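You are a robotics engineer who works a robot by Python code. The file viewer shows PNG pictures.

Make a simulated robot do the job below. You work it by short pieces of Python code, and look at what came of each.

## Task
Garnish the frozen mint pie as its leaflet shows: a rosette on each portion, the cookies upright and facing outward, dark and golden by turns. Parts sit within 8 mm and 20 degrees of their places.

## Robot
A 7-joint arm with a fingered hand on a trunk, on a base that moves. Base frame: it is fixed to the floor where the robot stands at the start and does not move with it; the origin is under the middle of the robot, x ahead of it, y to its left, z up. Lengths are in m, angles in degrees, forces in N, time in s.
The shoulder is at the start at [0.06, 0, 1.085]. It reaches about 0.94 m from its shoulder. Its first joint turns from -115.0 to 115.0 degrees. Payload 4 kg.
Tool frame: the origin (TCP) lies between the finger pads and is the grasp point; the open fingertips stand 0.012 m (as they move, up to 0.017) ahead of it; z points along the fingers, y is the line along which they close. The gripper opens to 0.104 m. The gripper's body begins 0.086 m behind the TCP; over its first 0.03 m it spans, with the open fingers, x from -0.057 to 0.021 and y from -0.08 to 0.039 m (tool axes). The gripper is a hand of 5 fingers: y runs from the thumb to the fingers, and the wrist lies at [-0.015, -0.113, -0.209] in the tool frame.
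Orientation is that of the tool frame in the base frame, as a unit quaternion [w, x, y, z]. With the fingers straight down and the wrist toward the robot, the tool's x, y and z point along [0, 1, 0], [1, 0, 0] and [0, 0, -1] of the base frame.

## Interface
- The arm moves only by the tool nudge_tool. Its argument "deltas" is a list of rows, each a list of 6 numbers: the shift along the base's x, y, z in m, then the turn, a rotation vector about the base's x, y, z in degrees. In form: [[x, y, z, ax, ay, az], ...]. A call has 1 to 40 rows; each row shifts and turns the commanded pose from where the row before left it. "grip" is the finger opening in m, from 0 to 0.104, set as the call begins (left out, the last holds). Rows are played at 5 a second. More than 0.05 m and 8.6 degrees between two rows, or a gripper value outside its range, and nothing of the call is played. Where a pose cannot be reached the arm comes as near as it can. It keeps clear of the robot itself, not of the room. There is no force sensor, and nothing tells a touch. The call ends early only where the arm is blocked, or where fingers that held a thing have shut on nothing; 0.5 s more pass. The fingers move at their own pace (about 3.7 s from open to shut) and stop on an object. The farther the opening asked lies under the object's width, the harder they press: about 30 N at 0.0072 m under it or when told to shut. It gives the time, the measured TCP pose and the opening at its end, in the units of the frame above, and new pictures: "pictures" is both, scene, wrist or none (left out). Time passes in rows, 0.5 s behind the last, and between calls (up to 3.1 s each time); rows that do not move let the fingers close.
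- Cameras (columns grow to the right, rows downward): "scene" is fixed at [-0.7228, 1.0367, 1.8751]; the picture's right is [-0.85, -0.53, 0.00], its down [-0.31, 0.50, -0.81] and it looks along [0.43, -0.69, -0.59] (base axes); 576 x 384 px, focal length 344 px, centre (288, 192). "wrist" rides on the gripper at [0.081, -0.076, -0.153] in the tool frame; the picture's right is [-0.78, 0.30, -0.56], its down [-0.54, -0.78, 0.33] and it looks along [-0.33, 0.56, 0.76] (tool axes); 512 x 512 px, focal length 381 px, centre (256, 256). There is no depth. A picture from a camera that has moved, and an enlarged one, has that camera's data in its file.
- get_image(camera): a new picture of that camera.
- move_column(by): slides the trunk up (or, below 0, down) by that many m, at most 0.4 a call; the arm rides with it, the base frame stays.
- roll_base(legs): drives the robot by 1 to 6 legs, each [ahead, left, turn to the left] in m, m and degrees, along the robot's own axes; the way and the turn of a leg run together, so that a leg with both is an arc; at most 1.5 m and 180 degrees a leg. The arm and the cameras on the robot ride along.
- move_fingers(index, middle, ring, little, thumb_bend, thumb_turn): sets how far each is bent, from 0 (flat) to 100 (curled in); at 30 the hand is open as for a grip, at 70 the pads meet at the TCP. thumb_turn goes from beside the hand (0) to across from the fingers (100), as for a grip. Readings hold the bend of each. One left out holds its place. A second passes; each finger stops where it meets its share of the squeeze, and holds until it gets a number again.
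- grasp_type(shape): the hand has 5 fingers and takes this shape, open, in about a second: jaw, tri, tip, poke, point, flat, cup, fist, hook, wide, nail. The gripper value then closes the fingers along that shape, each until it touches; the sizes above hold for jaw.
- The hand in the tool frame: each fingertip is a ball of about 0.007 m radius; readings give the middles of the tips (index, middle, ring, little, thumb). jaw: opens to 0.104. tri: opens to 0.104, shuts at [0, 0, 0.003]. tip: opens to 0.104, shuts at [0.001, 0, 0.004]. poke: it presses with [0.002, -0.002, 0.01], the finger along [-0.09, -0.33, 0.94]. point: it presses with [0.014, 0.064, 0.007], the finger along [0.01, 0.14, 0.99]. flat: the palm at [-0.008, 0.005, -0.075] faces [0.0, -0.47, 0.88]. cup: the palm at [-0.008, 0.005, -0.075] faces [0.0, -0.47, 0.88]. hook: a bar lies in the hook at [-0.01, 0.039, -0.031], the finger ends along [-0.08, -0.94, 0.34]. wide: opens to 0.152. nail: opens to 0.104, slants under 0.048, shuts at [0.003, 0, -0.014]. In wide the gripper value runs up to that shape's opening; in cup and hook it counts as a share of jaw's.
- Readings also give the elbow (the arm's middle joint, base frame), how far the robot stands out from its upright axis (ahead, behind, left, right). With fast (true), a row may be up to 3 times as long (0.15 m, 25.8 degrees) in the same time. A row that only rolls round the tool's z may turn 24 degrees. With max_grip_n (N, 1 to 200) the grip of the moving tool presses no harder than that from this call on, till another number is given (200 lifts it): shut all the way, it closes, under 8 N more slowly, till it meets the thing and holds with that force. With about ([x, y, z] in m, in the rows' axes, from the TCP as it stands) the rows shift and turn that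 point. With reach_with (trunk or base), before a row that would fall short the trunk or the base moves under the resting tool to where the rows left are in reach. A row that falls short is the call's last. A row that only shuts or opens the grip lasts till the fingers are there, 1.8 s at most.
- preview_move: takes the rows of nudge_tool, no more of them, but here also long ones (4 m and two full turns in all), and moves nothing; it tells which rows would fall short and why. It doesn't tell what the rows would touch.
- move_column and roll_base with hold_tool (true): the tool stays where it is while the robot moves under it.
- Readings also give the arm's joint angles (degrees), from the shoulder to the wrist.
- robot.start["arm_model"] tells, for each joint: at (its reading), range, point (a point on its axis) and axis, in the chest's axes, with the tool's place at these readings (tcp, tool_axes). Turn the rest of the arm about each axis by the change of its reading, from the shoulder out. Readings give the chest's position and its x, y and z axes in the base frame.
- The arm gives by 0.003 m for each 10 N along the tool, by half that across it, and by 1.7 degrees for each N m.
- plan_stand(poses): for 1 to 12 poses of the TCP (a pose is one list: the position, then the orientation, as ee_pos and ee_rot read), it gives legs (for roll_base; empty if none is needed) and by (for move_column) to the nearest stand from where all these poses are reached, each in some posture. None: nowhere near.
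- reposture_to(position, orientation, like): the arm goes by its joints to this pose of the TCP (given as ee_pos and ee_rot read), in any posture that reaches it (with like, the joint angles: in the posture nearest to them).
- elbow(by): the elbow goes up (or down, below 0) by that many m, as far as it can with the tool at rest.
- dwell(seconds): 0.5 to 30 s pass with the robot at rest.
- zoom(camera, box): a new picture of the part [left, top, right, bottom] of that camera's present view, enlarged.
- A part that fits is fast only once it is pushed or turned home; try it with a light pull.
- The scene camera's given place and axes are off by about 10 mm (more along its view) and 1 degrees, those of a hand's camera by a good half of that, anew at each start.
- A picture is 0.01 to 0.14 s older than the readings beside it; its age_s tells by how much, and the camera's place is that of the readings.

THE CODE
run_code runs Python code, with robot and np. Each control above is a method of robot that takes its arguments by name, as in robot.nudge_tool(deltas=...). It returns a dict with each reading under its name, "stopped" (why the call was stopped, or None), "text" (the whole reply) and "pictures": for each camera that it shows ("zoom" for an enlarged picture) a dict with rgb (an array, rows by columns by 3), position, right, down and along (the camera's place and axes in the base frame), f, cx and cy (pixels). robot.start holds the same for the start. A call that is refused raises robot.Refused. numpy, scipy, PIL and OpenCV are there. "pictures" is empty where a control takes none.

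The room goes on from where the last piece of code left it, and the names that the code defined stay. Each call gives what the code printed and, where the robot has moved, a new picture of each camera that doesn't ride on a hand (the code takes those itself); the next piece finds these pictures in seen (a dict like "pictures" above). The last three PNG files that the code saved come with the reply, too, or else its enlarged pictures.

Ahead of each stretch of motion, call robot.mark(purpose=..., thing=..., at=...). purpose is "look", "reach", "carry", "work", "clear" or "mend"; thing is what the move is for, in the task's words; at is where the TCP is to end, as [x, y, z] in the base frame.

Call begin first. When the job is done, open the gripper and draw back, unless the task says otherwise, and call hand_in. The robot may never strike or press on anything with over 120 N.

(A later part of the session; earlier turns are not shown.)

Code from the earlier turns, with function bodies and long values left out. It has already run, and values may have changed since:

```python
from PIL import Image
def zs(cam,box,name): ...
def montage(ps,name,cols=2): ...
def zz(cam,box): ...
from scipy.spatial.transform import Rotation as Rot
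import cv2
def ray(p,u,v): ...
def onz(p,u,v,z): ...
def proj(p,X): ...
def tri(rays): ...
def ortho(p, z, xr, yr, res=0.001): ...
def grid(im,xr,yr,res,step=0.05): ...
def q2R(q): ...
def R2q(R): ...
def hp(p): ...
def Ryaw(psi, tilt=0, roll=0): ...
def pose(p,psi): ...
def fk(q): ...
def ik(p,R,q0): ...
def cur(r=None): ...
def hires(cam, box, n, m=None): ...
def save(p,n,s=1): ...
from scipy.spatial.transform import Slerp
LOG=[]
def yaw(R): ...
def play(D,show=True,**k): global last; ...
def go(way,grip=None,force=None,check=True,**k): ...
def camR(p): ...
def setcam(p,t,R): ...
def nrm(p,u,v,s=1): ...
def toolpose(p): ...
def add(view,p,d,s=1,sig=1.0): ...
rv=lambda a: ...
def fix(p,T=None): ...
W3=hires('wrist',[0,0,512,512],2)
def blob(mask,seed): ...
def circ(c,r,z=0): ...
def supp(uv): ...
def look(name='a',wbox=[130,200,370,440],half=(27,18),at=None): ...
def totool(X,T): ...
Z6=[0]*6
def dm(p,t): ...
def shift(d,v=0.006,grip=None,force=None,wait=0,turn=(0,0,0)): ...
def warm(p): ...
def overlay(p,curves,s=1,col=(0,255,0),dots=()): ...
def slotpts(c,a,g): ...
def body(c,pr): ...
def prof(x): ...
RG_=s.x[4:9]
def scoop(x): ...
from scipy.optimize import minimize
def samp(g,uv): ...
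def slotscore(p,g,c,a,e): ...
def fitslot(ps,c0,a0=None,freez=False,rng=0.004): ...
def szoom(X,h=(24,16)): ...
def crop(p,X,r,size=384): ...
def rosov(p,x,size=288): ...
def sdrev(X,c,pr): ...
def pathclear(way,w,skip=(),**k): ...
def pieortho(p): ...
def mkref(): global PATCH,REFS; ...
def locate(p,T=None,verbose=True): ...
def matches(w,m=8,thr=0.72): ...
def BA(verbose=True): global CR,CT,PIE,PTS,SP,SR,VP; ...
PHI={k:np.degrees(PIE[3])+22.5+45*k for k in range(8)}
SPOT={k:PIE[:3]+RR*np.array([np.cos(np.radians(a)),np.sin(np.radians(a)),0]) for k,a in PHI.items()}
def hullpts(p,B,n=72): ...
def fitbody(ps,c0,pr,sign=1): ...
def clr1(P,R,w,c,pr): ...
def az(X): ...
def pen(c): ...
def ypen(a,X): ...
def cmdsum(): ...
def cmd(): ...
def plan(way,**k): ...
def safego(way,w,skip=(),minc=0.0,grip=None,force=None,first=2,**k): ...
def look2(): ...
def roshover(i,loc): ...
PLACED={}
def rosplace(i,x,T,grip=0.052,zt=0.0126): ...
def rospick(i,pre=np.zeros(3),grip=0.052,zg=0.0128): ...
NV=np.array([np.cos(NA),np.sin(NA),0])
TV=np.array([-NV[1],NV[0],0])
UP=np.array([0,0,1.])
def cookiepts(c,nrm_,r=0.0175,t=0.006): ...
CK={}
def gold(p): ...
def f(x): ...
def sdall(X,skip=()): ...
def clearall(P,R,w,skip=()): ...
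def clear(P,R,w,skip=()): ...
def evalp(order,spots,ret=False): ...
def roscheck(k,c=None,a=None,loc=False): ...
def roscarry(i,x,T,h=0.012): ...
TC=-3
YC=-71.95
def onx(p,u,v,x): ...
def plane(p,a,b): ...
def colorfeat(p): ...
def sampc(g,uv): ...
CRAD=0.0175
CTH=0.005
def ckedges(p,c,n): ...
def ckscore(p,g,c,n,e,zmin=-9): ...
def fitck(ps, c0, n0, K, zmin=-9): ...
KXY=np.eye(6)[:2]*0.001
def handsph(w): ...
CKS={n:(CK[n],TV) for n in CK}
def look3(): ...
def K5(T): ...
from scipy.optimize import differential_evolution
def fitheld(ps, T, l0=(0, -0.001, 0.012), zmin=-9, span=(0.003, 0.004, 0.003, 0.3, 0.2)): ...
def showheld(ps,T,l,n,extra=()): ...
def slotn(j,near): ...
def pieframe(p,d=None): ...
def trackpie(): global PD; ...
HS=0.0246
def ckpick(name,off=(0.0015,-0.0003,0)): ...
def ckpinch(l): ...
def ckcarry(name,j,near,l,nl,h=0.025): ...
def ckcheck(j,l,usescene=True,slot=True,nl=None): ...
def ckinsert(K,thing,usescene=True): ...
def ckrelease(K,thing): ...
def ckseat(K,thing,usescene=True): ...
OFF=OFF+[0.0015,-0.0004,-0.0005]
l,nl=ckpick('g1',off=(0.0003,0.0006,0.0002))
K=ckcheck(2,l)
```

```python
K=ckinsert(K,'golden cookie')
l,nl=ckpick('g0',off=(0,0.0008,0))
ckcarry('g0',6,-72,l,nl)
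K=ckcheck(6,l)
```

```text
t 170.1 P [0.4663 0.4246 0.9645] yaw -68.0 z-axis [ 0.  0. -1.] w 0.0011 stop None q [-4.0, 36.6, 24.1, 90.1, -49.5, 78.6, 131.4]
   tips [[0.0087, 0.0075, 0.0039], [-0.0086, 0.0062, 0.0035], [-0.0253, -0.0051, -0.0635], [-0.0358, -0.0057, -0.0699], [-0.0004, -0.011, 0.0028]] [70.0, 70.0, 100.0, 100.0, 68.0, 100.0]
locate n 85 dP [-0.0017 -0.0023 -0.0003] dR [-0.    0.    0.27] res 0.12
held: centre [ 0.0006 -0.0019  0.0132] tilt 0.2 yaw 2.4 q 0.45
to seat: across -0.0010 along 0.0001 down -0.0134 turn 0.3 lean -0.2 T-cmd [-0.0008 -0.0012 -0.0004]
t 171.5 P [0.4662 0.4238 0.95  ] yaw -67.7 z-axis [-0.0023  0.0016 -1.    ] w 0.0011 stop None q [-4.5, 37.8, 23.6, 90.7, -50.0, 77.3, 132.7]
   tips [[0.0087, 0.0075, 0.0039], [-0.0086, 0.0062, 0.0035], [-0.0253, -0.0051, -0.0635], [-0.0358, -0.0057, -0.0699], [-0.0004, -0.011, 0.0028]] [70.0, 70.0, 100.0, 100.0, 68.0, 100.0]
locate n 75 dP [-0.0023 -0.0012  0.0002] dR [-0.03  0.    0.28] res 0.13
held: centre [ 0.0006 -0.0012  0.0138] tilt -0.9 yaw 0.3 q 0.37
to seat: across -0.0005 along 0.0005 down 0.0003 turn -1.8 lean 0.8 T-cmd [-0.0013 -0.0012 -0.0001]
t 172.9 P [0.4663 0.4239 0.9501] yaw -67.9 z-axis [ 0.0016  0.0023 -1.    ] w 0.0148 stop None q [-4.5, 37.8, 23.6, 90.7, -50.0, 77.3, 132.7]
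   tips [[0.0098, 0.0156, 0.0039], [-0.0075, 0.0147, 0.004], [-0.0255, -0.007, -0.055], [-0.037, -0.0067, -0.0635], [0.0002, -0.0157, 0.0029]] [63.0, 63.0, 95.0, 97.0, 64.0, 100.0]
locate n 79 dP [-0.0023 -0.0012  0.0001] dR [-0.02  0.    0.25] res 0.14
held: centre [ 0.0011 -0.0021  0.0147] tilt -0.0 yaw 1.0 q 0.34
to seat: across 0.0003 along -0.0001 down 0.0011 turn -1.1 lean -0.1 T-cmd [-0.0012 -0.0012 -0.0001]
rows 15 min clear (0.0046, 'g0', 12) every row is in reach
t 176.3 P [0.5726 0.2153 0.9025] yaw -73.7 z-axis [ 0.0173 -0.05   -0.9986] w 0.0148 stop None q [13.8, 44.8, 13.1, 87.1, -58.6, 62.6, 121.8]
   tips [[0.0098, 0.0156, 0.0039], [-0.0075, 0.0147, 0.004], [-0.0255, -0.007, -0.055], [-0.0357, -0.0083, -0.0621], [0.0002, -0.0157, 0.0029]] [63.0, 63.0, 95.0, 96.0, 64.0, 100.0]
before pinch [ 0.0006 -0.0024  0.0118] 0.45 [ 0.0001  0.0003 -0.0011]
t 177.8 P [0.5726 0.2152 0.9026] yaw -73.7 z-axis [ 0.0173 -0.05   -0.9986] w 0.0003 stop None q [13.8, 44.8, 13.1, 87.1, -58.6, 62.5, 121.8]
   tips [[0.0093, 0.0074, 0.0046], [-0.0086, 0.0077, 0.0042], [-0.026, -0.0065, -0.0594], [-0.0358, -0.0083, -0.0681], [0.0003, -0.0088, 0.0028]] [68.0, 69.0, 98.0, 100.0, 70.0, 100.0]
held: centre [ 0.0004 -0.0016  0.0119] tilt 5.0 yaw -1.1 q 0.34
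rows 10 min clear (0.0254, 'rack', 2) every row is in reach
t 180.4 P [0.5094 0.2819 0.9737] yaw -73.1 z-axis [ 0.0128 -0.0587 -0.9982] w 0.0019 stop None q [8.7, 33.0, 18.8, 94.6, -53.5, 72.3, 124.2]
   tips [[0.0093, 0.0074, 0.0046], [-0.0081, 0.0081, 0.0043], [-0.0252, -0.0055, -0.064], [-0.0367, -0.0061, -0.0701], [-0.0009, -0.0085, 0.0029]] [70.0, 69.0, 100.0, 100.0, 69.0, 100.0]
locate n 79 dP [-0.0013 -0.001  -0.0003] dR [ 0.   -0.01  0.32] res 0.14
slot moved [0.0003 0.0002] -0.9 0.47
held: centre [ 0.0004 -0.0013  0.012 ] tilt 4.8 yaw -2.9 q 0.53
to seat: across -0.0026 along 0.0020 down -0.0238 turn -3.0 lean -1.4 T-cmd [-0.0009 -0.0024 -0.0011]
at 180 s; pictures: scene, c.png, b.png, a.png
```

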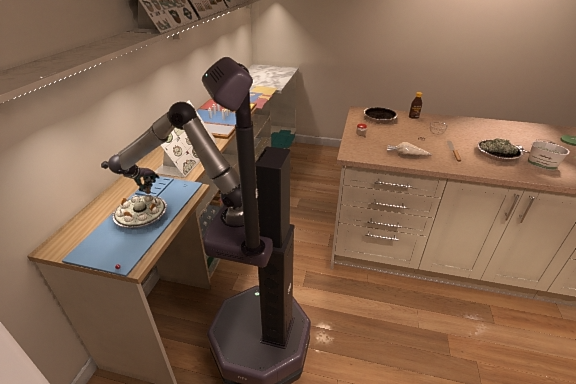

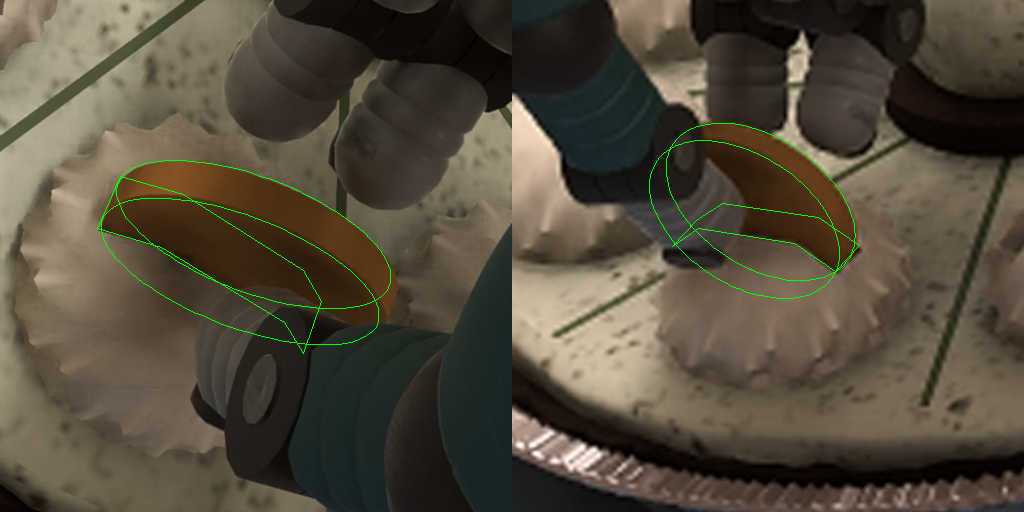

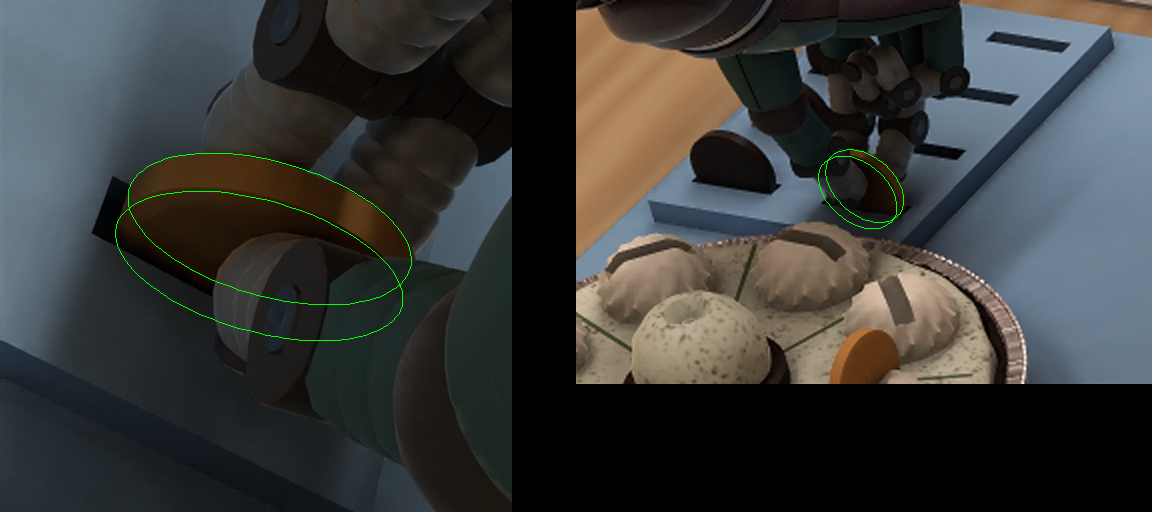

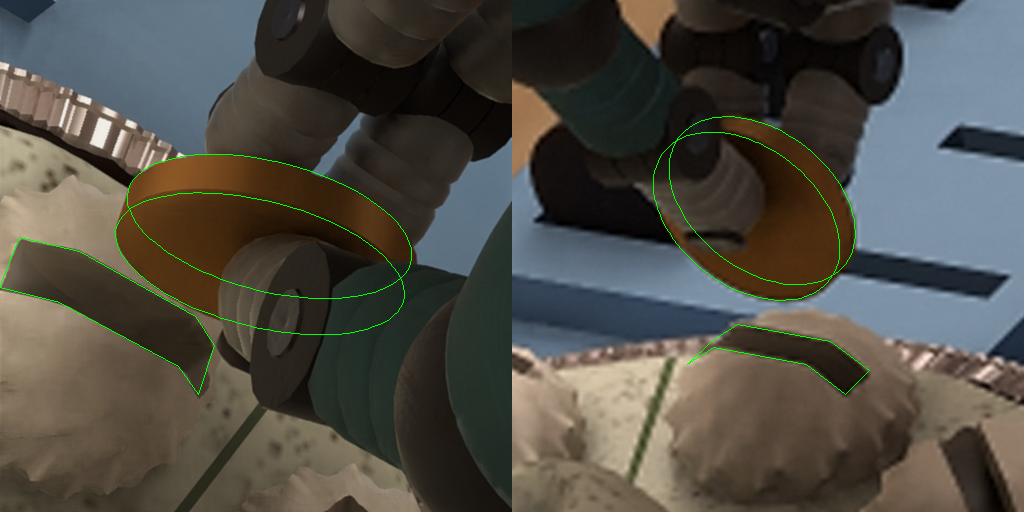

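```python
wall=onz(fix(W3,VP['W3']),447,100,0.862)@NV;print('wall',wall);assert wall>0.85
K=ckinsert(K,'golden cookie')
l,nl=ckpick('d3',off=(0.0003,0.0006,-0.0003))
```

```text
wall 0.8737627366678555
t 181.2 P [0.5108 0.2856 0.9659] yaw -76.1 z-axis [ 0.0169 -0.0564 -0.9983] w 0.002 stop None q [7.8, 34.9, 18.2, 93.0, -52.7, 73.5, 126.7]
   tips [[0.0093, 0.0074, 0.0046], [-0.0081, 0.0081, 0.0043], [-0.0252, -0.0055, -0.064], [-0.0367, -0.0061, -0.0701], [-0.0009, -0.0085, 0.0029]] [70.0, 69.0, 100.0, 100.0, 69.0, 100.0]
locate n 79 dP [-0.0002 -0.0015 -0.0007] dR [-0.   -0.02  0.34] res 0.19
held: centre [ 0.0002 -0.0011  0.0123] tilt 5.8 yaw -1.9 q 0.46
to seat: across -0.0001 along -0.0007 down -0.0153 turn 0.9 lean -2.5 T-cmd [-0.0001 -0.0021 -0.0001]
t 183.0 P [0.5094 0.285  0.9484] yaw -76.1 z-axis [ 0.0169 -0.0564 -0.9983] w 0.002 stop None q [7.3, 36.2, 17.5, 93.9, -53.3, 72.0, 128.5]
   tips [[0.0093, 0.0074, 0.0046], [-0.0081, 0.0081, 0.0043], [-0.0252, -0.0055, -0.064], [-0.0367, -0.0061, -0.0701], [-0.0009, -0.0085, 0.0029]] [70.0, 69.0, 100.0, 100.0, 69.0, 100.0]
locate n 74 dP [-0.0006 -0.0006  0.0002] dR [ 0.   -0.01  0.3 ] res 0.19
held: centre [ 0.001  -0.0017  0.0108] tilt 3.7 yaw -3.3 q 0.38
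to seat: across 0.0011 along -0.0001 down -0.0008 turn -0.5 lean -0.3 T-cmd [-0.001  -0.0019 -0.0008]
t 184.4 P [0.5094 0.285  0.9484] yaw -76.1 z-axis [ 0.0169 -0.0564 -0.9983] w 0.0154 stop None q [7.3, 36.2, 17.5, 93.9, -53.3, 72.0, 128.5]
   tips [[0.0088, 0.015, 0.0037], [-0.0078, 0.0148, 0.0038], [-0.0248, -0.0073, -0.0566], [-0.036, -0.0091, -0.0625], [-0.0001, -0.0166, 0.003]] [64.0, 64.0, 95.0, 97.0, 64.0, 100.0]
locate n 69 dP [-0.0006 -0.0006  0.0002] dR [ 0.   -0.01  0.3 ] res 0.2
held: centre [ 0.0004 -0.001   0.0118] tilt 1.0 yaw -1.7 q 0.42
to seat: across 0.0004 along 0.0007 down 0.0001 turn 1.1 lean 2.4 T-cmd [-0.001  -0.0019 -0.0007]
rows 15 min clear (0.0048, 'd3', 13) every row is in reach
t 188.5 P [0.6685 0.113  0.9028] yaw -73.4 z-axis [ 0.0117 -0.0529 -0.9985] w 0.0154 stop None q [22.7, 55.7, 11.6, 65.2, -57.2, 61.6, 103.6]
   tips [[0.0088, 0.015, 0.0037], [-0.0078, 0.0148, 0.0038], [-0.0254, -0.0076, -0.0547], [-0.0361, -0.0092, -0.0615], [-0.0001, -0.0166, 0.003]] [64.0, 64.0, 95.0, 97.0, 64.0, 100.0]
before pinch [ 0.0022 -0.0023  0.0129] 0.43 [-0.0007 -0.0006 -0.0003]
t 190.0 P [0.668  0.1148 0.9034] yaw -73.4 z-axis [ 0.0117 -0.0529 -0.9985] w 0.0032 stop None q [22.6, 55.8, 11.6, 65.1, -57.2, 61.7, 103.7]
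   tips [[0.0085, 0.008, 0.0039], [-0.0093, 0.0086, 0.0039], [-0.0253, -0.0068, -0.0609], [-0.0368, -0.0085, -0.0666], [-0.0001, -0.0073, 0.0027]] [69.0, 69.0, 99.0, 100.0, 69.0, 100.0]
held: centre [ 0.0019 -0.0008  0.013 ] tilt 2.0 yaw -3.7 q 0.31
at 190 s; pictures: scene, c.png, a.png, b.png
```

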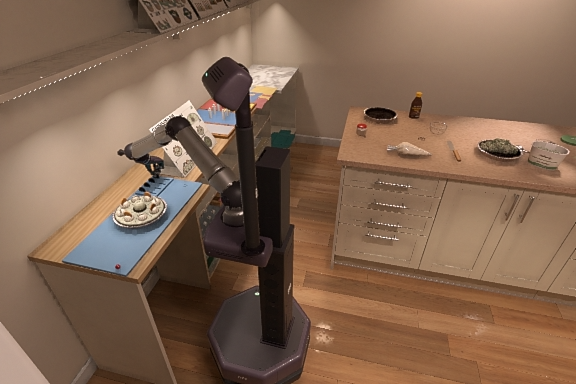

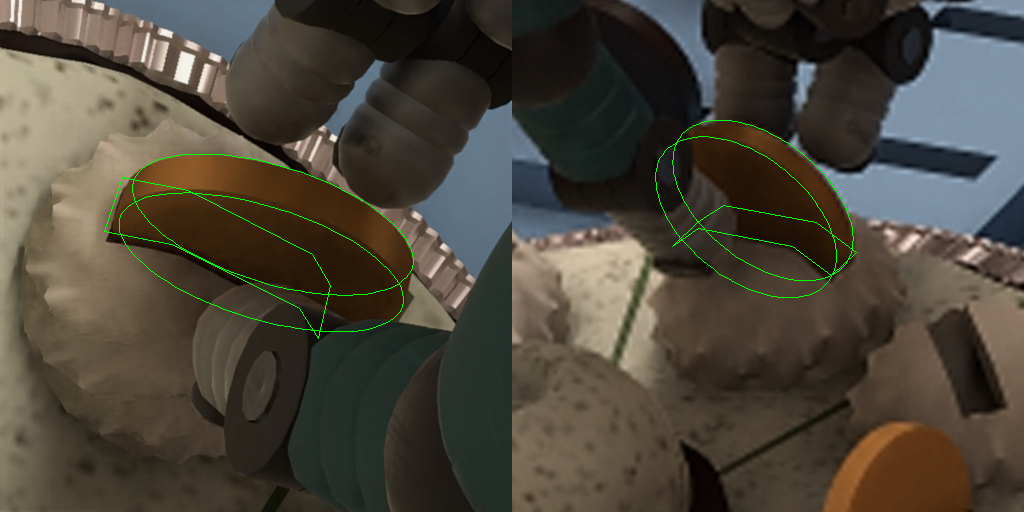

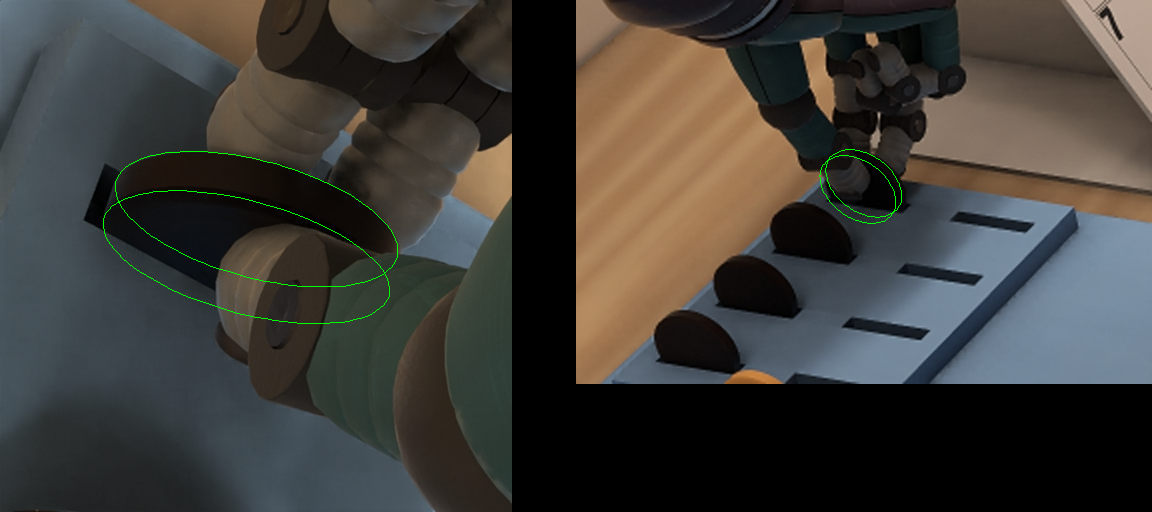

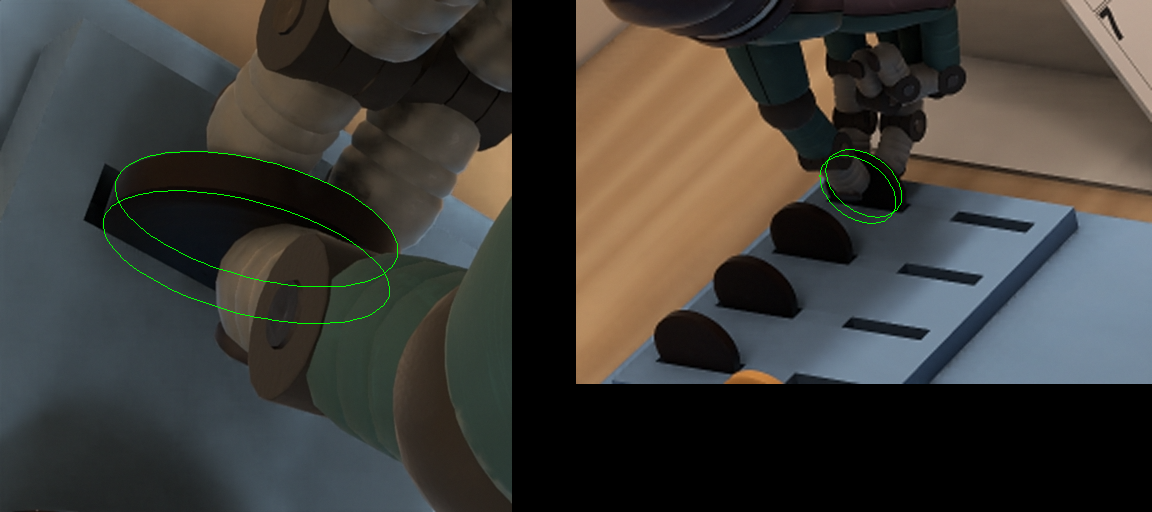

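```python
for j,a in ((1,60),(3,-30),(5,60),(7,-30)): print(j,clear(PLACED[j][:3]+[0,0,0.037],Ryaw(a,TC),0.018,['P%d'%j]))
ckcarry('d3',3,-27,l,nl)
K=ckcheck(3,l)
```

```text
1 (0.0237, 'scoop')
3 (0.0222, 'c2')
5 (0.02, 'c6')
7 (0.0235, 'scoop')
rows 21 min clear (0.0209, 'd2', 2) every row is in reach
t 195.6 P [0.4211 0.388  0.9755] yaw -30.7 z-axis [ 0.0461 -0.0244 -0.9986] w 0.0028 stop None q [4.0, 18.6, 28.3, 117.0, -64.7, 52.4, 114.9]
   tips [[0.0085, 0.008, 0.0039], [-0.0093, 0.0086, 0.0039], [-0.0252, -0.0044, -0.0639], [-0.0364, -0.0056, -0.0692], [-0.0001, -0.0073, 0.0027]] [68.0, 69.0, 100.0, 100.0, 69.0, 100.0]
locate n 87 dP [-0.001  -0.0011 -0.0001] dR [-0.03 -0.    0.25] res 0.1
slot moved [-0.0003  0.0001] 1.2 0.3
held: centre [ 0.0012 -0.0007  0.0142] tilt 4.3 yaw -2.2 q 0.46
to seat: across -0.0011 along 0.0019 down -0.0234 turn 2.7 lean -1.3 T-cmd [ 0.0001 -0.0014 -0.0004]
at 196 s; pictures: scene, a.png
```

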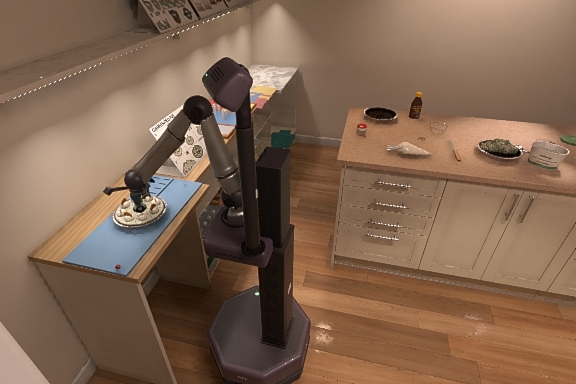

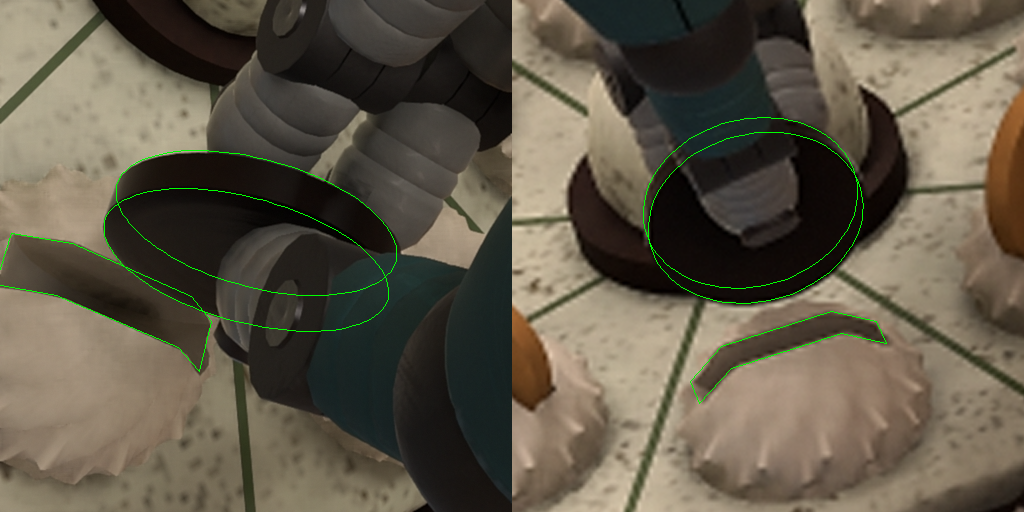

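```python
K=ckinsert(K,'dark cookie')
l,nl=ckpick('d2',off=(-0.001,-0.0005,0))
ckcarry('d2',1,63,l,nl)
K=ckcheck(1,l)
```

```text
t 196.8 P [0.4206 0.392  0.9665] yaw -27.8 z-axis [ 0.0518 -0.0201 -0.9985] w 0.0028 stop None q [3.7, 19.2, 27.9, 118.3, -67.6, 49.9, 115.9]
   tips [[0.009, 0.007, 0.0037], [-0.0091, 0.0083, 0.0023], [-0.0252, -0.0044, -0.0639], [-0.0364, -0.0056, -0.0692], [0.0005, -0.0084, 0.0025]] [70.0, 69.0, 100.0, 100.0, 69.0, 100.0]
locate n 80 dP [-0.0007 -0.0022  0.0006] dR [-0.04 -0.01  0.23] res 0.11
held: centre [ 0.001  -0.0008  0.0145] tilt 2.3 yaw -5.0 q 0.47
to seat: across 0.0006 along -0.0004 down -0.0148 turn -2.9 lean 0.8 T-cmd [-0.0001 -0.0007  0.0001]
Traceback (most recent call last):
  File "code71", line 2, in <module>
    K=ckinsert(K,'dark cookie')
  File "code66", line 8, in ckinsert
    assert abs(K['d']@K['sn'])<0.0012 and abs(K['turn'])<2.5,'align'
           ^^^^^^^^^^^^^^^^^^^^^^^^^^^^^^^^^^^^^^^^^^^^^^^^^
AssertionError: align
at 197 s; pictures: scene, a.png
```

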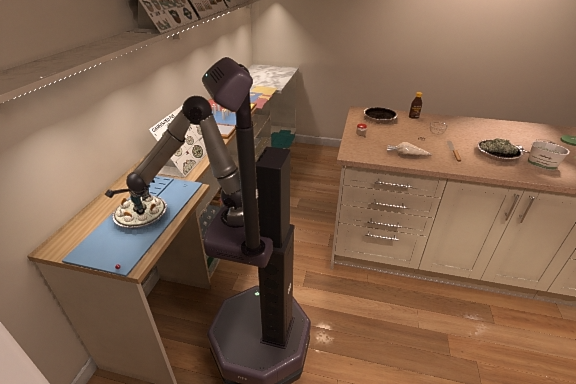

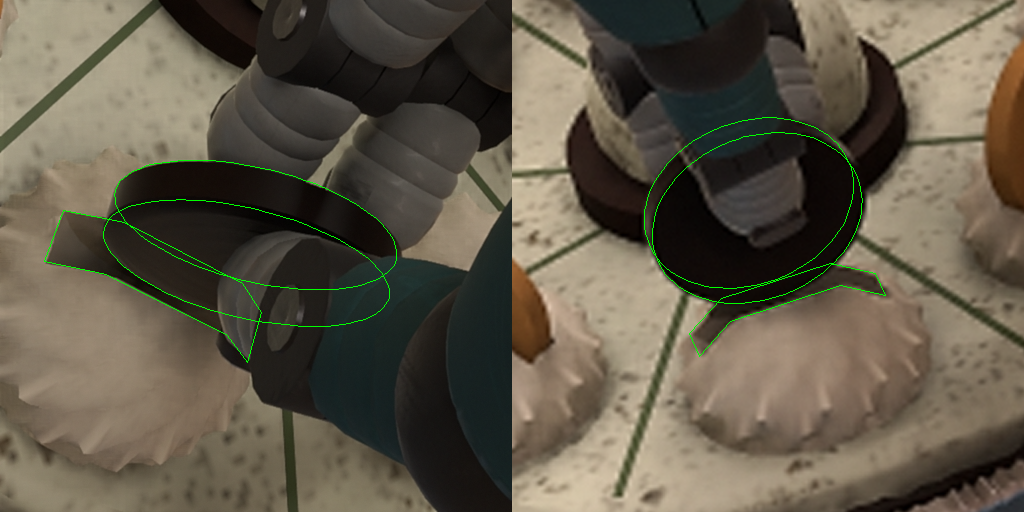

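```python
def ckseat(K,thing,usescene=True):
    j=K['j'];d=K['d'];dz=d[2]+0.0012;tn=0.8*K['turn'] if abs(K['turn'])>1.2 else 0
    play([[d[0],d[1],-0.001,0,0,tn]]+[[0,0,dz*k,0,0,0] for k in (0.25,0.35,0.25,0.15)])
    K=ckcheck(j,K['l'],False,slot=False)
    assert abs(K['d'][2])<0.003 and abs(K['d']@K['sn'])<0.002,'seat'
    return ckrelease(K,thing)
def ckinsert(K,thing,usescene=True):
    j=K['j'];PLACED[j]=K['x'];assert abs(K['turn'])<6 and np.linalg.norm(K['d'][:2])<0.006
    lean=np.degrees(K['n'][2]);tn=K['su']*(lean if abs(lean)>1.5 else 0)+UP*(K['turn'] if abs(K['turn'])>0.7 else 0)
    arm=K['c']-K['T'][0];d=K['d']+[0,0,0.0155]-(rv(np.radians(tn))@arm-arm)
    shift(d,v=0.005,turn=tn)
    K=ckcheck(j,K['l'],usescene,slot=False)
    assert abs(K['d']@K['sn'])<0.0015 and abs(K['turn'])<3.5,'align'
    return ckseat(K,thing,usescene)
K=ckseat(K,'dark cookie')
```

```text
t 198.3 P [0.4199 0.3929 0.9447] yaw -25.7 z-axis [ 0.0522 -0.0191 -0.9985] w 0.0026 stop None q [4.1, 22.2, 28.5, 119.7, -73.2, 48.3, 120.2]
   tips [[0.009, 0.007, 0.0037], [-0.0091, 0.0083, 0.0023], [-0.0252, -0.0044, -0.0639], [-0.0364, -0.0056, -0.0692], [-0.0014, -0.0087, 0.003]] [70.0, 69.0, 100.0, 100.0, 70.0, 100.0]
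locate n 70 dP [-0.0006 -0.0016  0.0003] dR [-0.01 -0.    0.24] res 0.13
held: centre [0.0001 0.0017 0.0141] tilt 3.6 yaw -7.3 q 0.34
to seat: across -0.0002 along -0.0010 down 0.0057 turn -7.4 lean -0.4 T-cmd [-0.0008 -0.0007  0.0024]
Traceback (most recent call last):
  File "code72", line 16, in <module>
    K=ckseat(K,'dark cookie')
  File "code72", line 6, in ckseat
    assert abs(K['d'][2])<0.003 and abs(K['d']@K['sn'])<0.002,'seat'
           ^^^^^^^^^^^^^^^^^^^^^^^^^^^^^^^^^^^^^^^^^^^^^^^^^^
AssertionError: seat
at 198 s; pictures: scene, a.png
```

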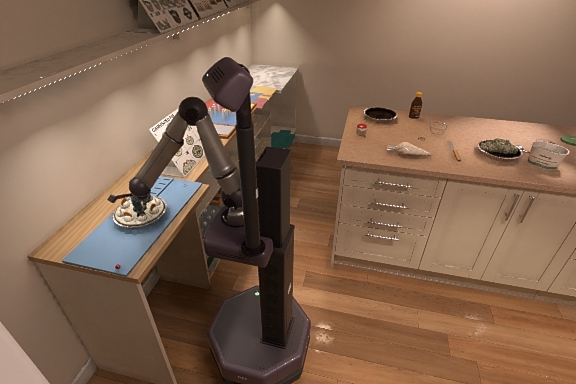

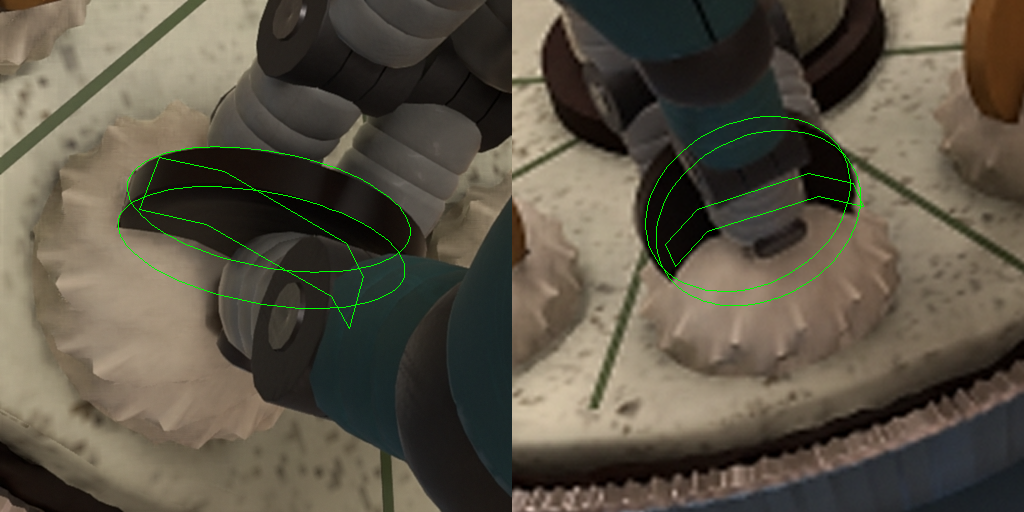

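```python
w,z,s=look3();sp=trackpie();T=locate(w);z=fix(z,T);s=pieframe(s)
l,nl=fitheld([z,s],T,(0.001,-0.001,0.009),span=(0.003,0.003,0.004,0.2,0.2));c=T[0]+T[1]@l;n=T[1]@nl
print('cookie off spot',c-SPOT[3],'normal',np.degrees(np.arctan2(n[1],n[0]))%180,PHI[3],'lean',np.degrees(n[2]))
cc=np.r_[c[:2],PIE[2]]
montage([overlay(p,list(cookiepts(c,n,CRAD,CTH))+[circ(cc,0.0206),circ(cc,0.0215,0.0077)]) for p in (z,crop(s,c,0.045,512))],'a');save(sp,'b',2)
```

```text
pie moved [0.0002 0.0009] -0.2 60
locate n 70 dP [-0.0006 -0.0016  0.0003] dR [-0.01 -0.01  0.24] res 0.13
held: centre [ 0.0012 -0.001   0.0088] tilt 2.8 yaw -3.9 q 0.36
cookie off spot [-0.0008  0.0045  0.024 ] normal 158.41151372098335 153.05021991145085 lean 0.3914099631717474
at 198 s; pictures: a.png, b.png
```

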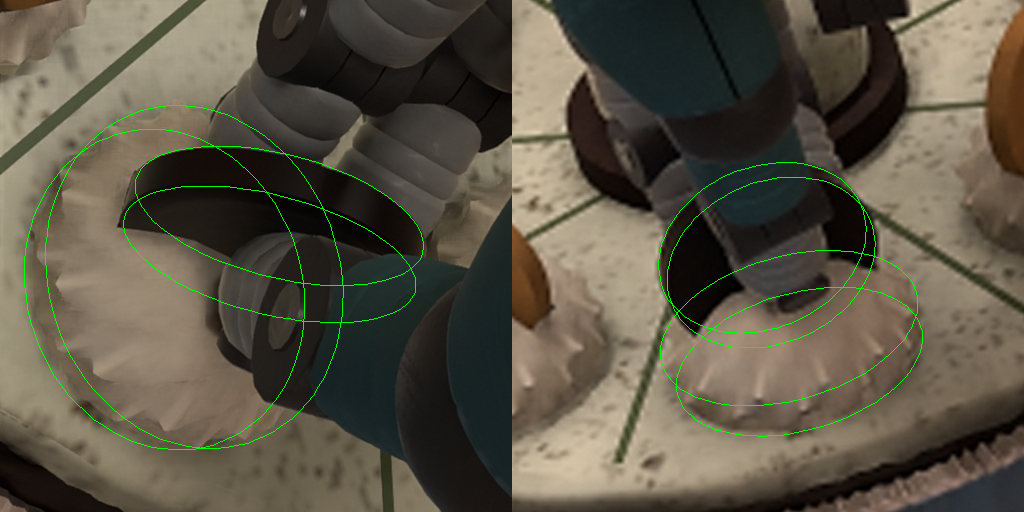

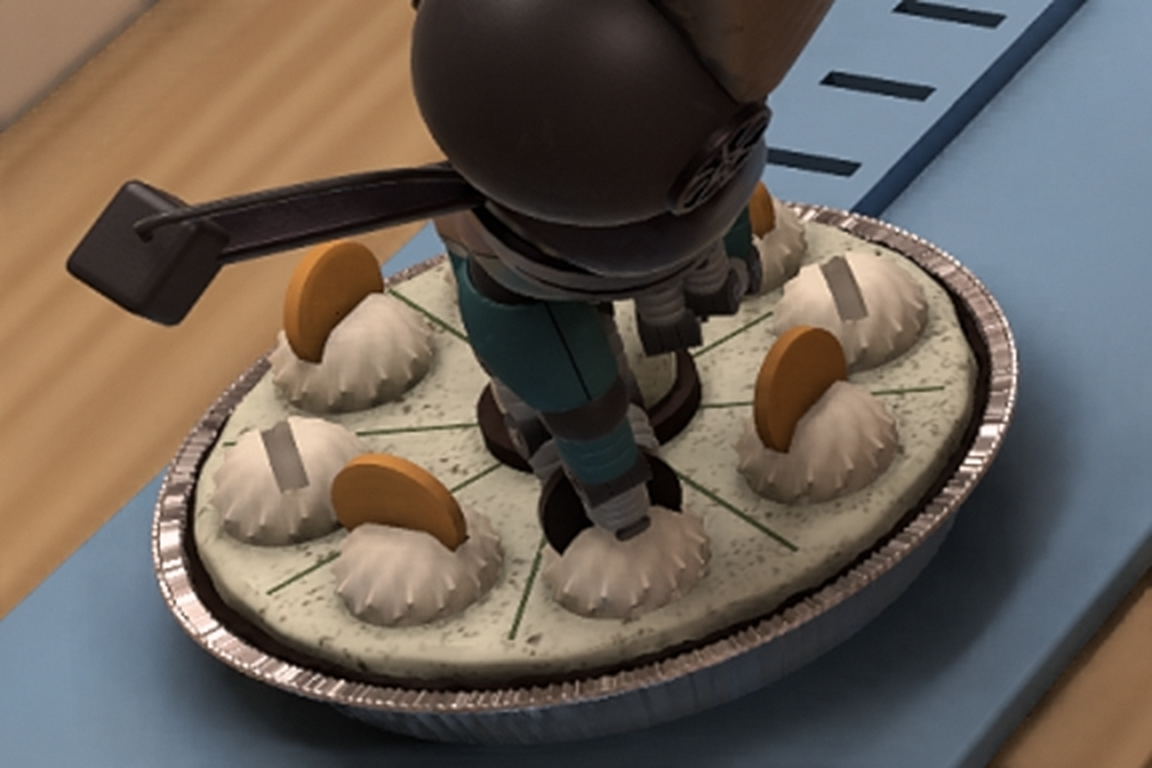

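```python
robot.mark(purpose='mend',thing='rosette with the dark cookie',at=list(T[0]+[0.0009,-0.004,0.002]))
play([[0,0,0.0022,0,0,0],[0.0004,-0.002,0.0002,0,0,-2],[0.0005,-0.002,0.0002,0,0,-2],[0,0,0.002,0,0,0]])
robot.mark(purpose='clear',thing='dark cookie',at=list(cmd()[0]+[0,0,0.03]))
play([Z6],grip=0.016)
w,z,s=look3();T=locate(w);z=fix(z,T);s=pieframe(s)
l,nl=fitheld([z,s],T,(0.001,-0.001,0.011),span=(0.003,0.003,0.003,0.2,0.2));c=T[0]+T[1]@l;n=T[1]@nl
print('cookie off spot',c-SPOT[3],'normal',np.degrees(np.arctan2(n[1],n[0]))%180,PHI[3],'lean',np.degrees(n[2]))
cc=np.r_[c[:2],PIE[2]];CKS['c3']=(c,n)
montage([overlay(p,list(cookiepts(c,n,CRAD,CTH))+[circ(SPOT[3],0.0206),circ(SPOT[3],0.0215,0.0077)]) for p in (z,crop(s,c,0.045,512))],'a')
```

```text
t 199.6 P [0.4203 0.3888 0.9474] yaw -29.8 z-axis [ 0.0507 -0.0238 -0.9984] w 0.0019 stop None q [3.5, 22.4, 28.2, 118.7, -70.8, 50.8, 121.2]
   tips [[0.009, 0.007, 0.0037], [-0.0091, 0.0083, 0.0023], [-0.0252, -0.0044, -0.0639], [-0.0364, -0.0056, -0.0692], [0.0, -0.0093, 0.0028]] [70.0, 69.0, 100.0, 100.0, 70.0, 100.0]
t 201.0 P [0.4205 0.3889 0.947 ] yaw -29.7 z-axis [ 0.0508 -0.0237 -0.9984] w 0.0182 stop None q [3.5, 22.5, 28.1, 118.7, -70.9, 50.8, 121.3]
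   tips [[0.0088, 0.0156, 0.0037], [-0.0084, 0.0147, 0.0044], [-0.0252, -0.007, -0.0582], [-0.0367, -0.007, -0.064], [-0.0002, -0.0155, 0.0021]] [64.0, 64.0, 96.0, 98.0, 63.0, 100.0]
locate n 75 dP [-0.0007 -0.0019 -0.0001] dR [-0.01 -0.01  0.12] res 0.11
held: centre [ 0.0015 -0.0001  0.0092] tilt 1.8 yaw -4.4 q 0.40
cookie off spot [ 0.001  -0.0001  0.0247] normal 155.00955449545276 153.05021991145085 lean 1.4064500281423054
at 201 s; pictures: scene, a.png
```

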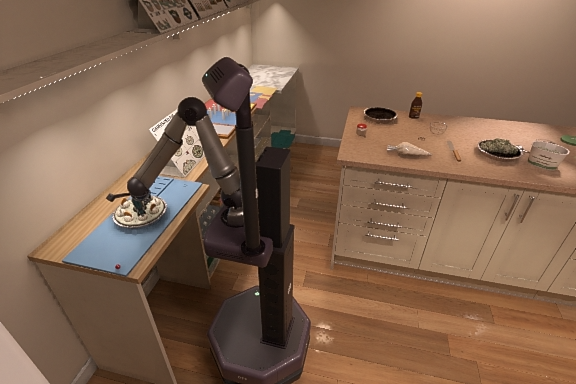

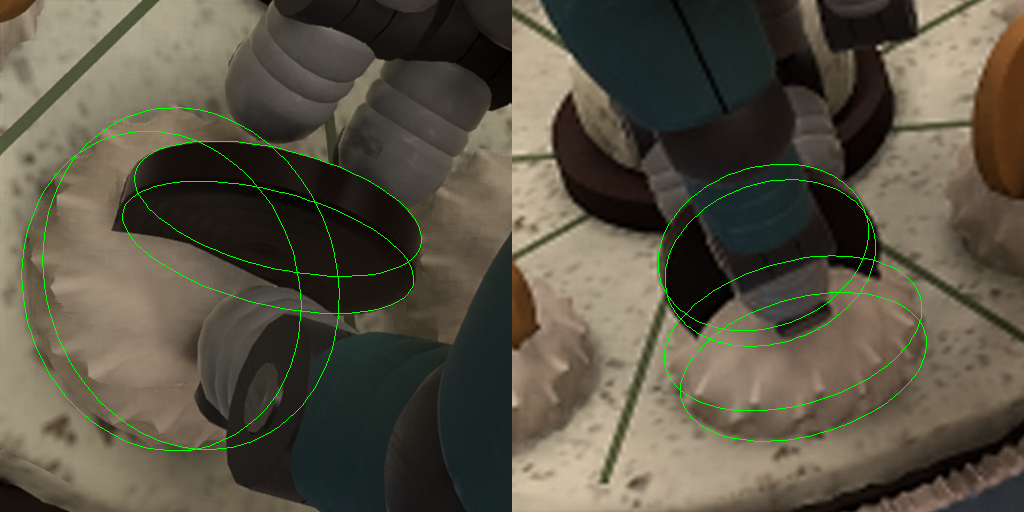

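```python
_ckcheck=ckcheck;_ckseat=ckseat;_ckinsert=ckinsert
def ckcheck(*a,**k):
    global KL
    KL=_ckcheck(*a,**k);KL['n_log']=len(LOG);return KL
def ckseat(K,*a,**k):
    assert K['n_log']==len(LOG),'stale';return _ckseat(K,*a,**k)
def ckinsert(K,*a,**k):
    assert K['n_log']==len(LOG),'stale';return _ckinsert(K,*a,**k)
l,nl=ckpick('d2',off=(-0.001,-0.0005,0))
ckcarry('d2',1,63,l,nl)
K=ckcheck(1,l)
```

```text
rows 18 min clear (0.0043, 'd1', 17) every row is in reach
t 205.1 P [0.6576 0.1534 0.9024] yaw -73.5 z-axis [ 0.0173 -0.05   -0.9986] w 0.0182 stop None q [19.3, 54.6, 12.6, 68.0, -57.8, 63.4, 108.3]
   tips [[0.0088, 0.0156, 0.0037], [-0.0084, 0.0147, 0.0044], [-0.0251, -0.0064, -0.0559], [-0.0355, -0.0074, -0.0623], [-0.0002, -0.0155, 0.0021]] [64.0, 64.0, 95.0, 96.0, 63.0, 100.0]
before pinch [-0.001   0.0002  0.0121] 0.44 [ 0.0005  0.0002 -0.0009]
t 207.5 P [0.6546 0.1559 0.9022] yaw -73.4 z-axis [ 0.0157 -0.0523 -0.9985] w 0.003 stop None q [19.2, 54.5, 12.5, 68.2, -57.8, 63.4, 108.5]
   tips [[0.0089, 0.0054, 0.0041], [-0.0085, 0.0068, 0.004], [-0.0257, -0.0059, -0.0643], [-0.0374, -0.0068, -0.0692], [0.0001, -0.0117, 0.002]] [69.0, 70.0, 100.0, 100.0, 67.0, 100.0]
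held: centre [-0.0003 -0.0017  0.0111] tilt -7.7 yaw -2.2 q 0.39
rows 28 min clear (0.0206, 'd1', 2) every row is in reach
t 213.5 P [0.5203 0.4211 0.971 ] yaw 61.7 z-axis [ 0.0238  0.0456 -0.9987] w 0.0018 stop None q [54.4, 58.6, 76.5, 97.1, -48.6, 35.6, -16.3]
   tips [[0.0089, 0.0054, 0.0041], [-0.0076, 0.0074, 0.0039], [-0.0257, -0.0059, -0.0643], [-0.0374, -0.0068, -0.0692], [-0.0014, -0.0113, 0.0027]] [70.0, 70.0, 100.0, 100.0, 68.0, 100.0]
locate n 96 dP [-0.0001 -0.0001  0.0004] dR [0.01 0.01 0.24] res 0.12
slot moved [-0.0004  0.0002] -0.8 0.24
held: centre [-0.0022 -0.003   0.0127] tilt 2.6 yaw -1.7 q 0.43
to seat: across 0.0031 along 0.0026 down -0.0219 turn -0.4 lean 0.4 T-cmd [-0.0006 -0.0018 -0.0015]
at 213 s; pictures: scene, b.png, a.png
```

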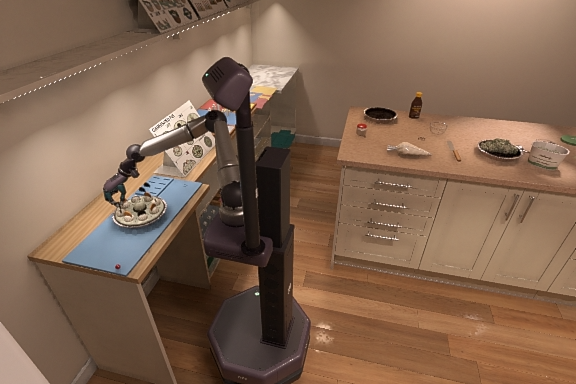

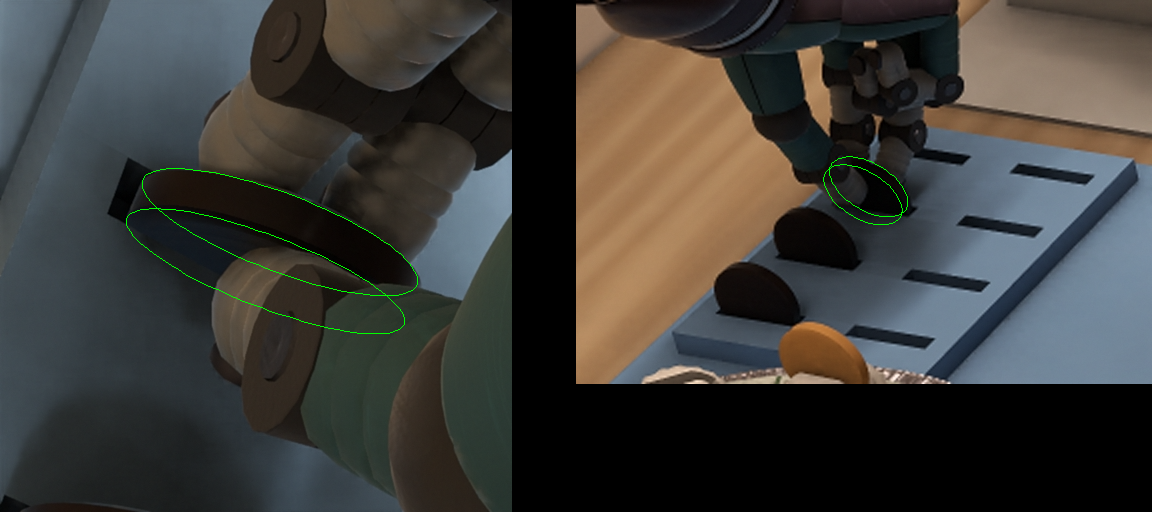

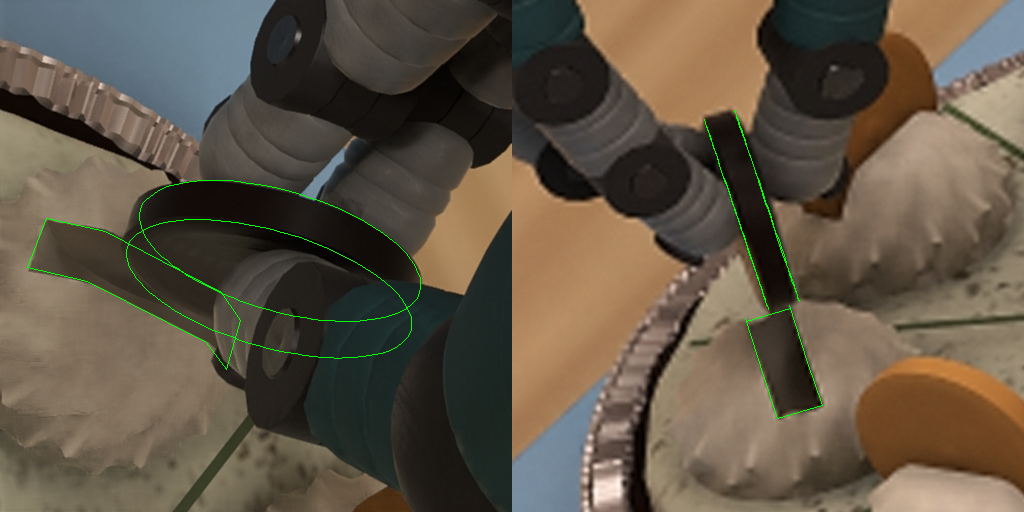

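```python
T=K['T'];z=K['z'];s=K['s'];o=[]
for zz_ in (0.011,0.0125):
    l,nl=fitheld([z],T,(-0.001,-0.003,zz_),span=(0.003,0.003,0.0003,0.25,0.25));c=T[0]+T[1]@l;n=T[1]@nl
    d=K['x'][:3]+[0,0,HS]-c;print(d@K['sn'],d@K['su'],d[2],-np.degrees(np.arctan2(n@K['su'],n@K['sn'])),np.degrees(n[2]))
    for p in (z,crop(s,c-[0,0,0.01],0.035,512)):
        p=dict(p);p['rgb']=(255*(p['rgb']/255)**0.6).astype(np.uint8);o.append(overlay(p,list(cookiepts(c,n,CRAD,CTH))))
montage(o,'a')
```

```text
held: centre [-0.0008 -0.0029  0.0117] tilt 0.0 yaw -5.1 q 0.33
0.0030157322908964277 0.0011697964312987281 -0.022948597650949365 -3.7493901642493648 2.9497795882939912
held: centre [-0.0015 -0.002   0.0132] tilt -0.5 yaw -5.7 q 0.34
0.0019968312445600954 0.0018495217300854697 -0.021468034108758083 -4.32765675478665 3.538302640032495
at 213 s; pictures: a.png
```

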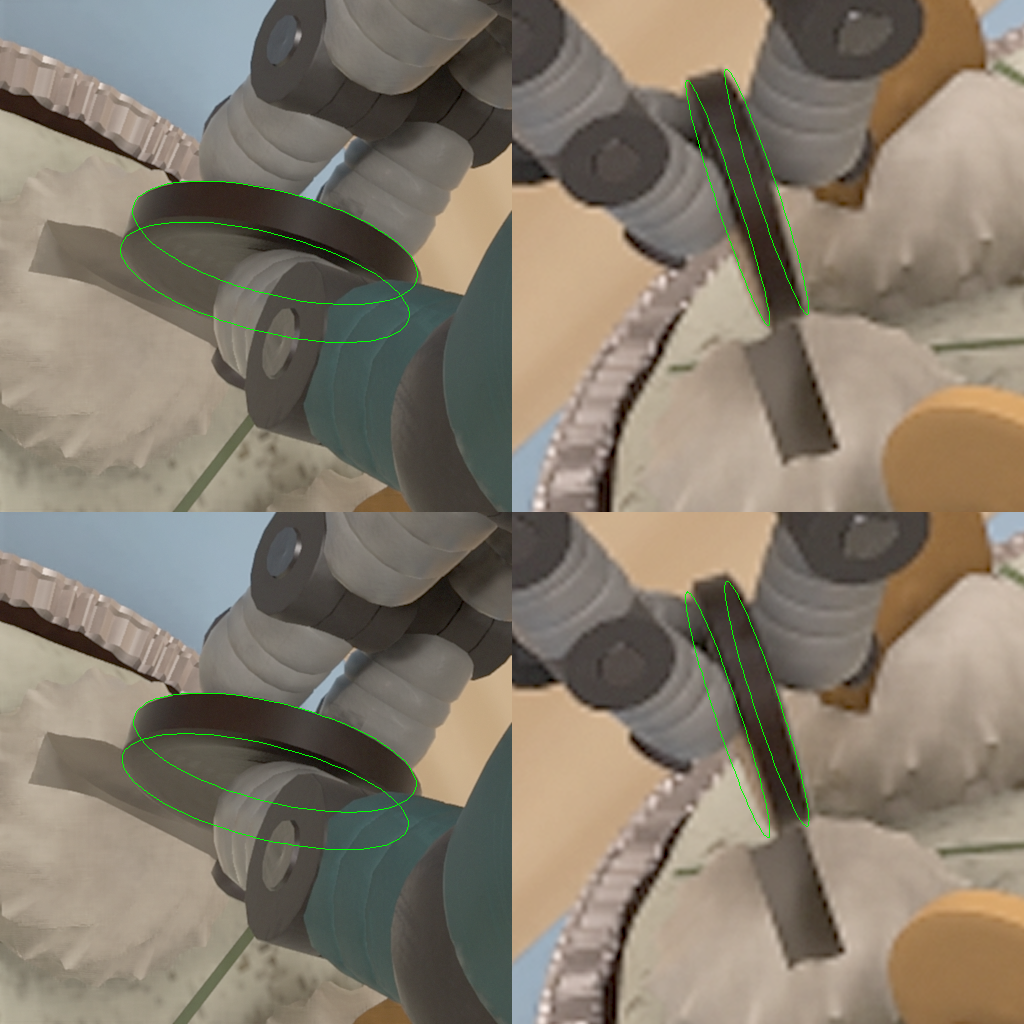

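```python
K=ckcheck(1,np.array([-0.0008,-0.0029,0.0114]),usescene=False)
assert abs(K['d']@K['sn']-0.003)<0.0006
K=ckinsert(K,'dark cookie',usescene=False)
```

```text
locate n 96 dP [-0.0001 -0.0001  0.0004] dR [0.01 0.01 0.24] res 0.12
slot moved [-0.0004  0.0002] -0.8 0.24
held: centre [ 0.002  -0.007   0.0057] tilt 3.7 yaw -2.9 q 0.32
to seat: across 0.0073 along -0.0017 down -0.0287 turn -1.6 lean -0.7 T-cmd [-0.0006 -0.0018 -0.0015]
Traceback (most recent call last):
  File "code77", line 3, in <module>
    assert abs(K['d']@K['sn']-0.003)<0.0006
           ^^^^^^^^^^^^^^^^^^^^^^^^^^^^^^^^
AssertionError
at 213 s; pictures: a.png
```

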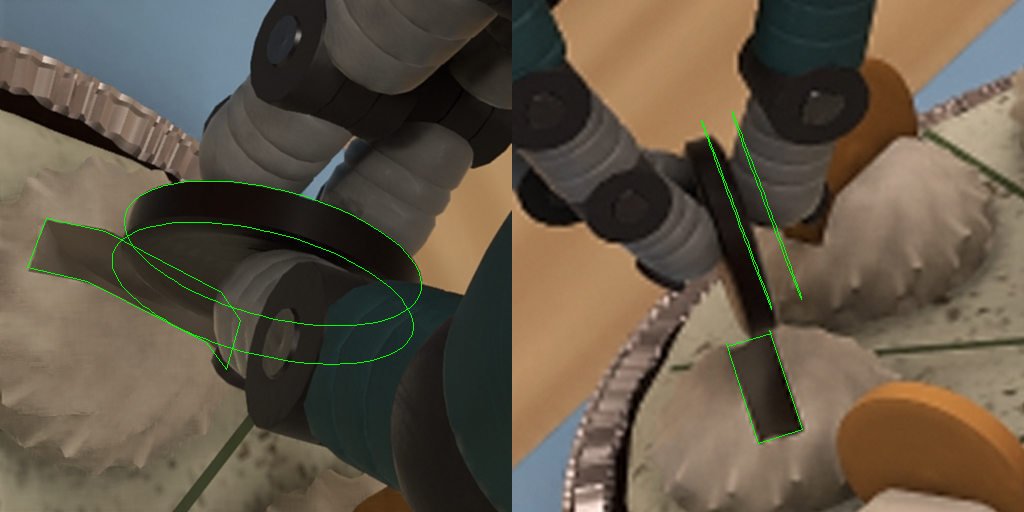

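```python
def fitheld(ps,T,l0=(0,-0.001,0.012),zmin=-9,span=(0.003,0.004,0.003,0.3,0.2)):
    P,R=T;l0=np.array(l0);sp_=np.array(span)
    def mk(x): return P+R@(l0+x[:3]),R@rv([x[3],0,x[4]])@[0,1,0]
    def Gs(mm):
        G=[]
        for p in ps:
            e=max(0.8,mm*0.001*p['f']/((P-p['position'])@p['along']));G.append((p,cv2.GaussianBlur(colorfeat(p),(0,0),e*0.7),e))
        wts=np.array([1,0.5])[:len(G)]
        return lambda x:-sum(a*ckscore(p,g,*mk(x),e,zmin) for a,(p,g,e) in zip(wts,G))/wts.sum()+np.maximum(np.abs(x)/sp_-1,0).sum()
    res=[];g1=Gs(0.3);f=Gs(0.17);K=np.diag([0.0002]*3+[0.01]*2)
    for seed in (0,1):
        x=differential_evolution(g1,[(-a,a) for a in span],popsize=10,maxiter=40,seed=seed,polish=False,tol=1e-4).x
        s=minimize(lambda d:f(x+d@K),np.zeros(5),method='Nelder-Mead',options=dict(initial_simplex=np.vstack([np.zeros(5),np.eye(5)]),xatol=0.03,fatol=1e-5));res.append((s.fun,x+s.x@K))
    q,x=min(res,key=lambda a:a[0])
    print('held: centre',l0+x[:3],'tilt %.1f yaw %.1f'%tuple(np.degrees(x[3:])),'q %.2f'%-q)
    return l0+x[:3],rv([x[3],0,x[4]])@[0,1,0]
K=ckcheck(1,np.array([-0.0008,-0.0029,0.0117]),usescene=False)
```

```text
locate n 96 dP [-0.0001 -0.0001  0.0004] dR [0.01 0.01 0.24] res 0.12
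slot moved [-0.0004  0.0002] -0.8 0.24
held: centre [-0.001  -0.0028  0.0121] tilt 0.3 yaw -5.0 q 0.32
to seat: across 0.0029 along 0.0014 down -0.0226 turn -3.7 lean 2.7 T-cmd [-0.0006 -0.0018 -0.0015]
at 213 s; pictures: a.png
```

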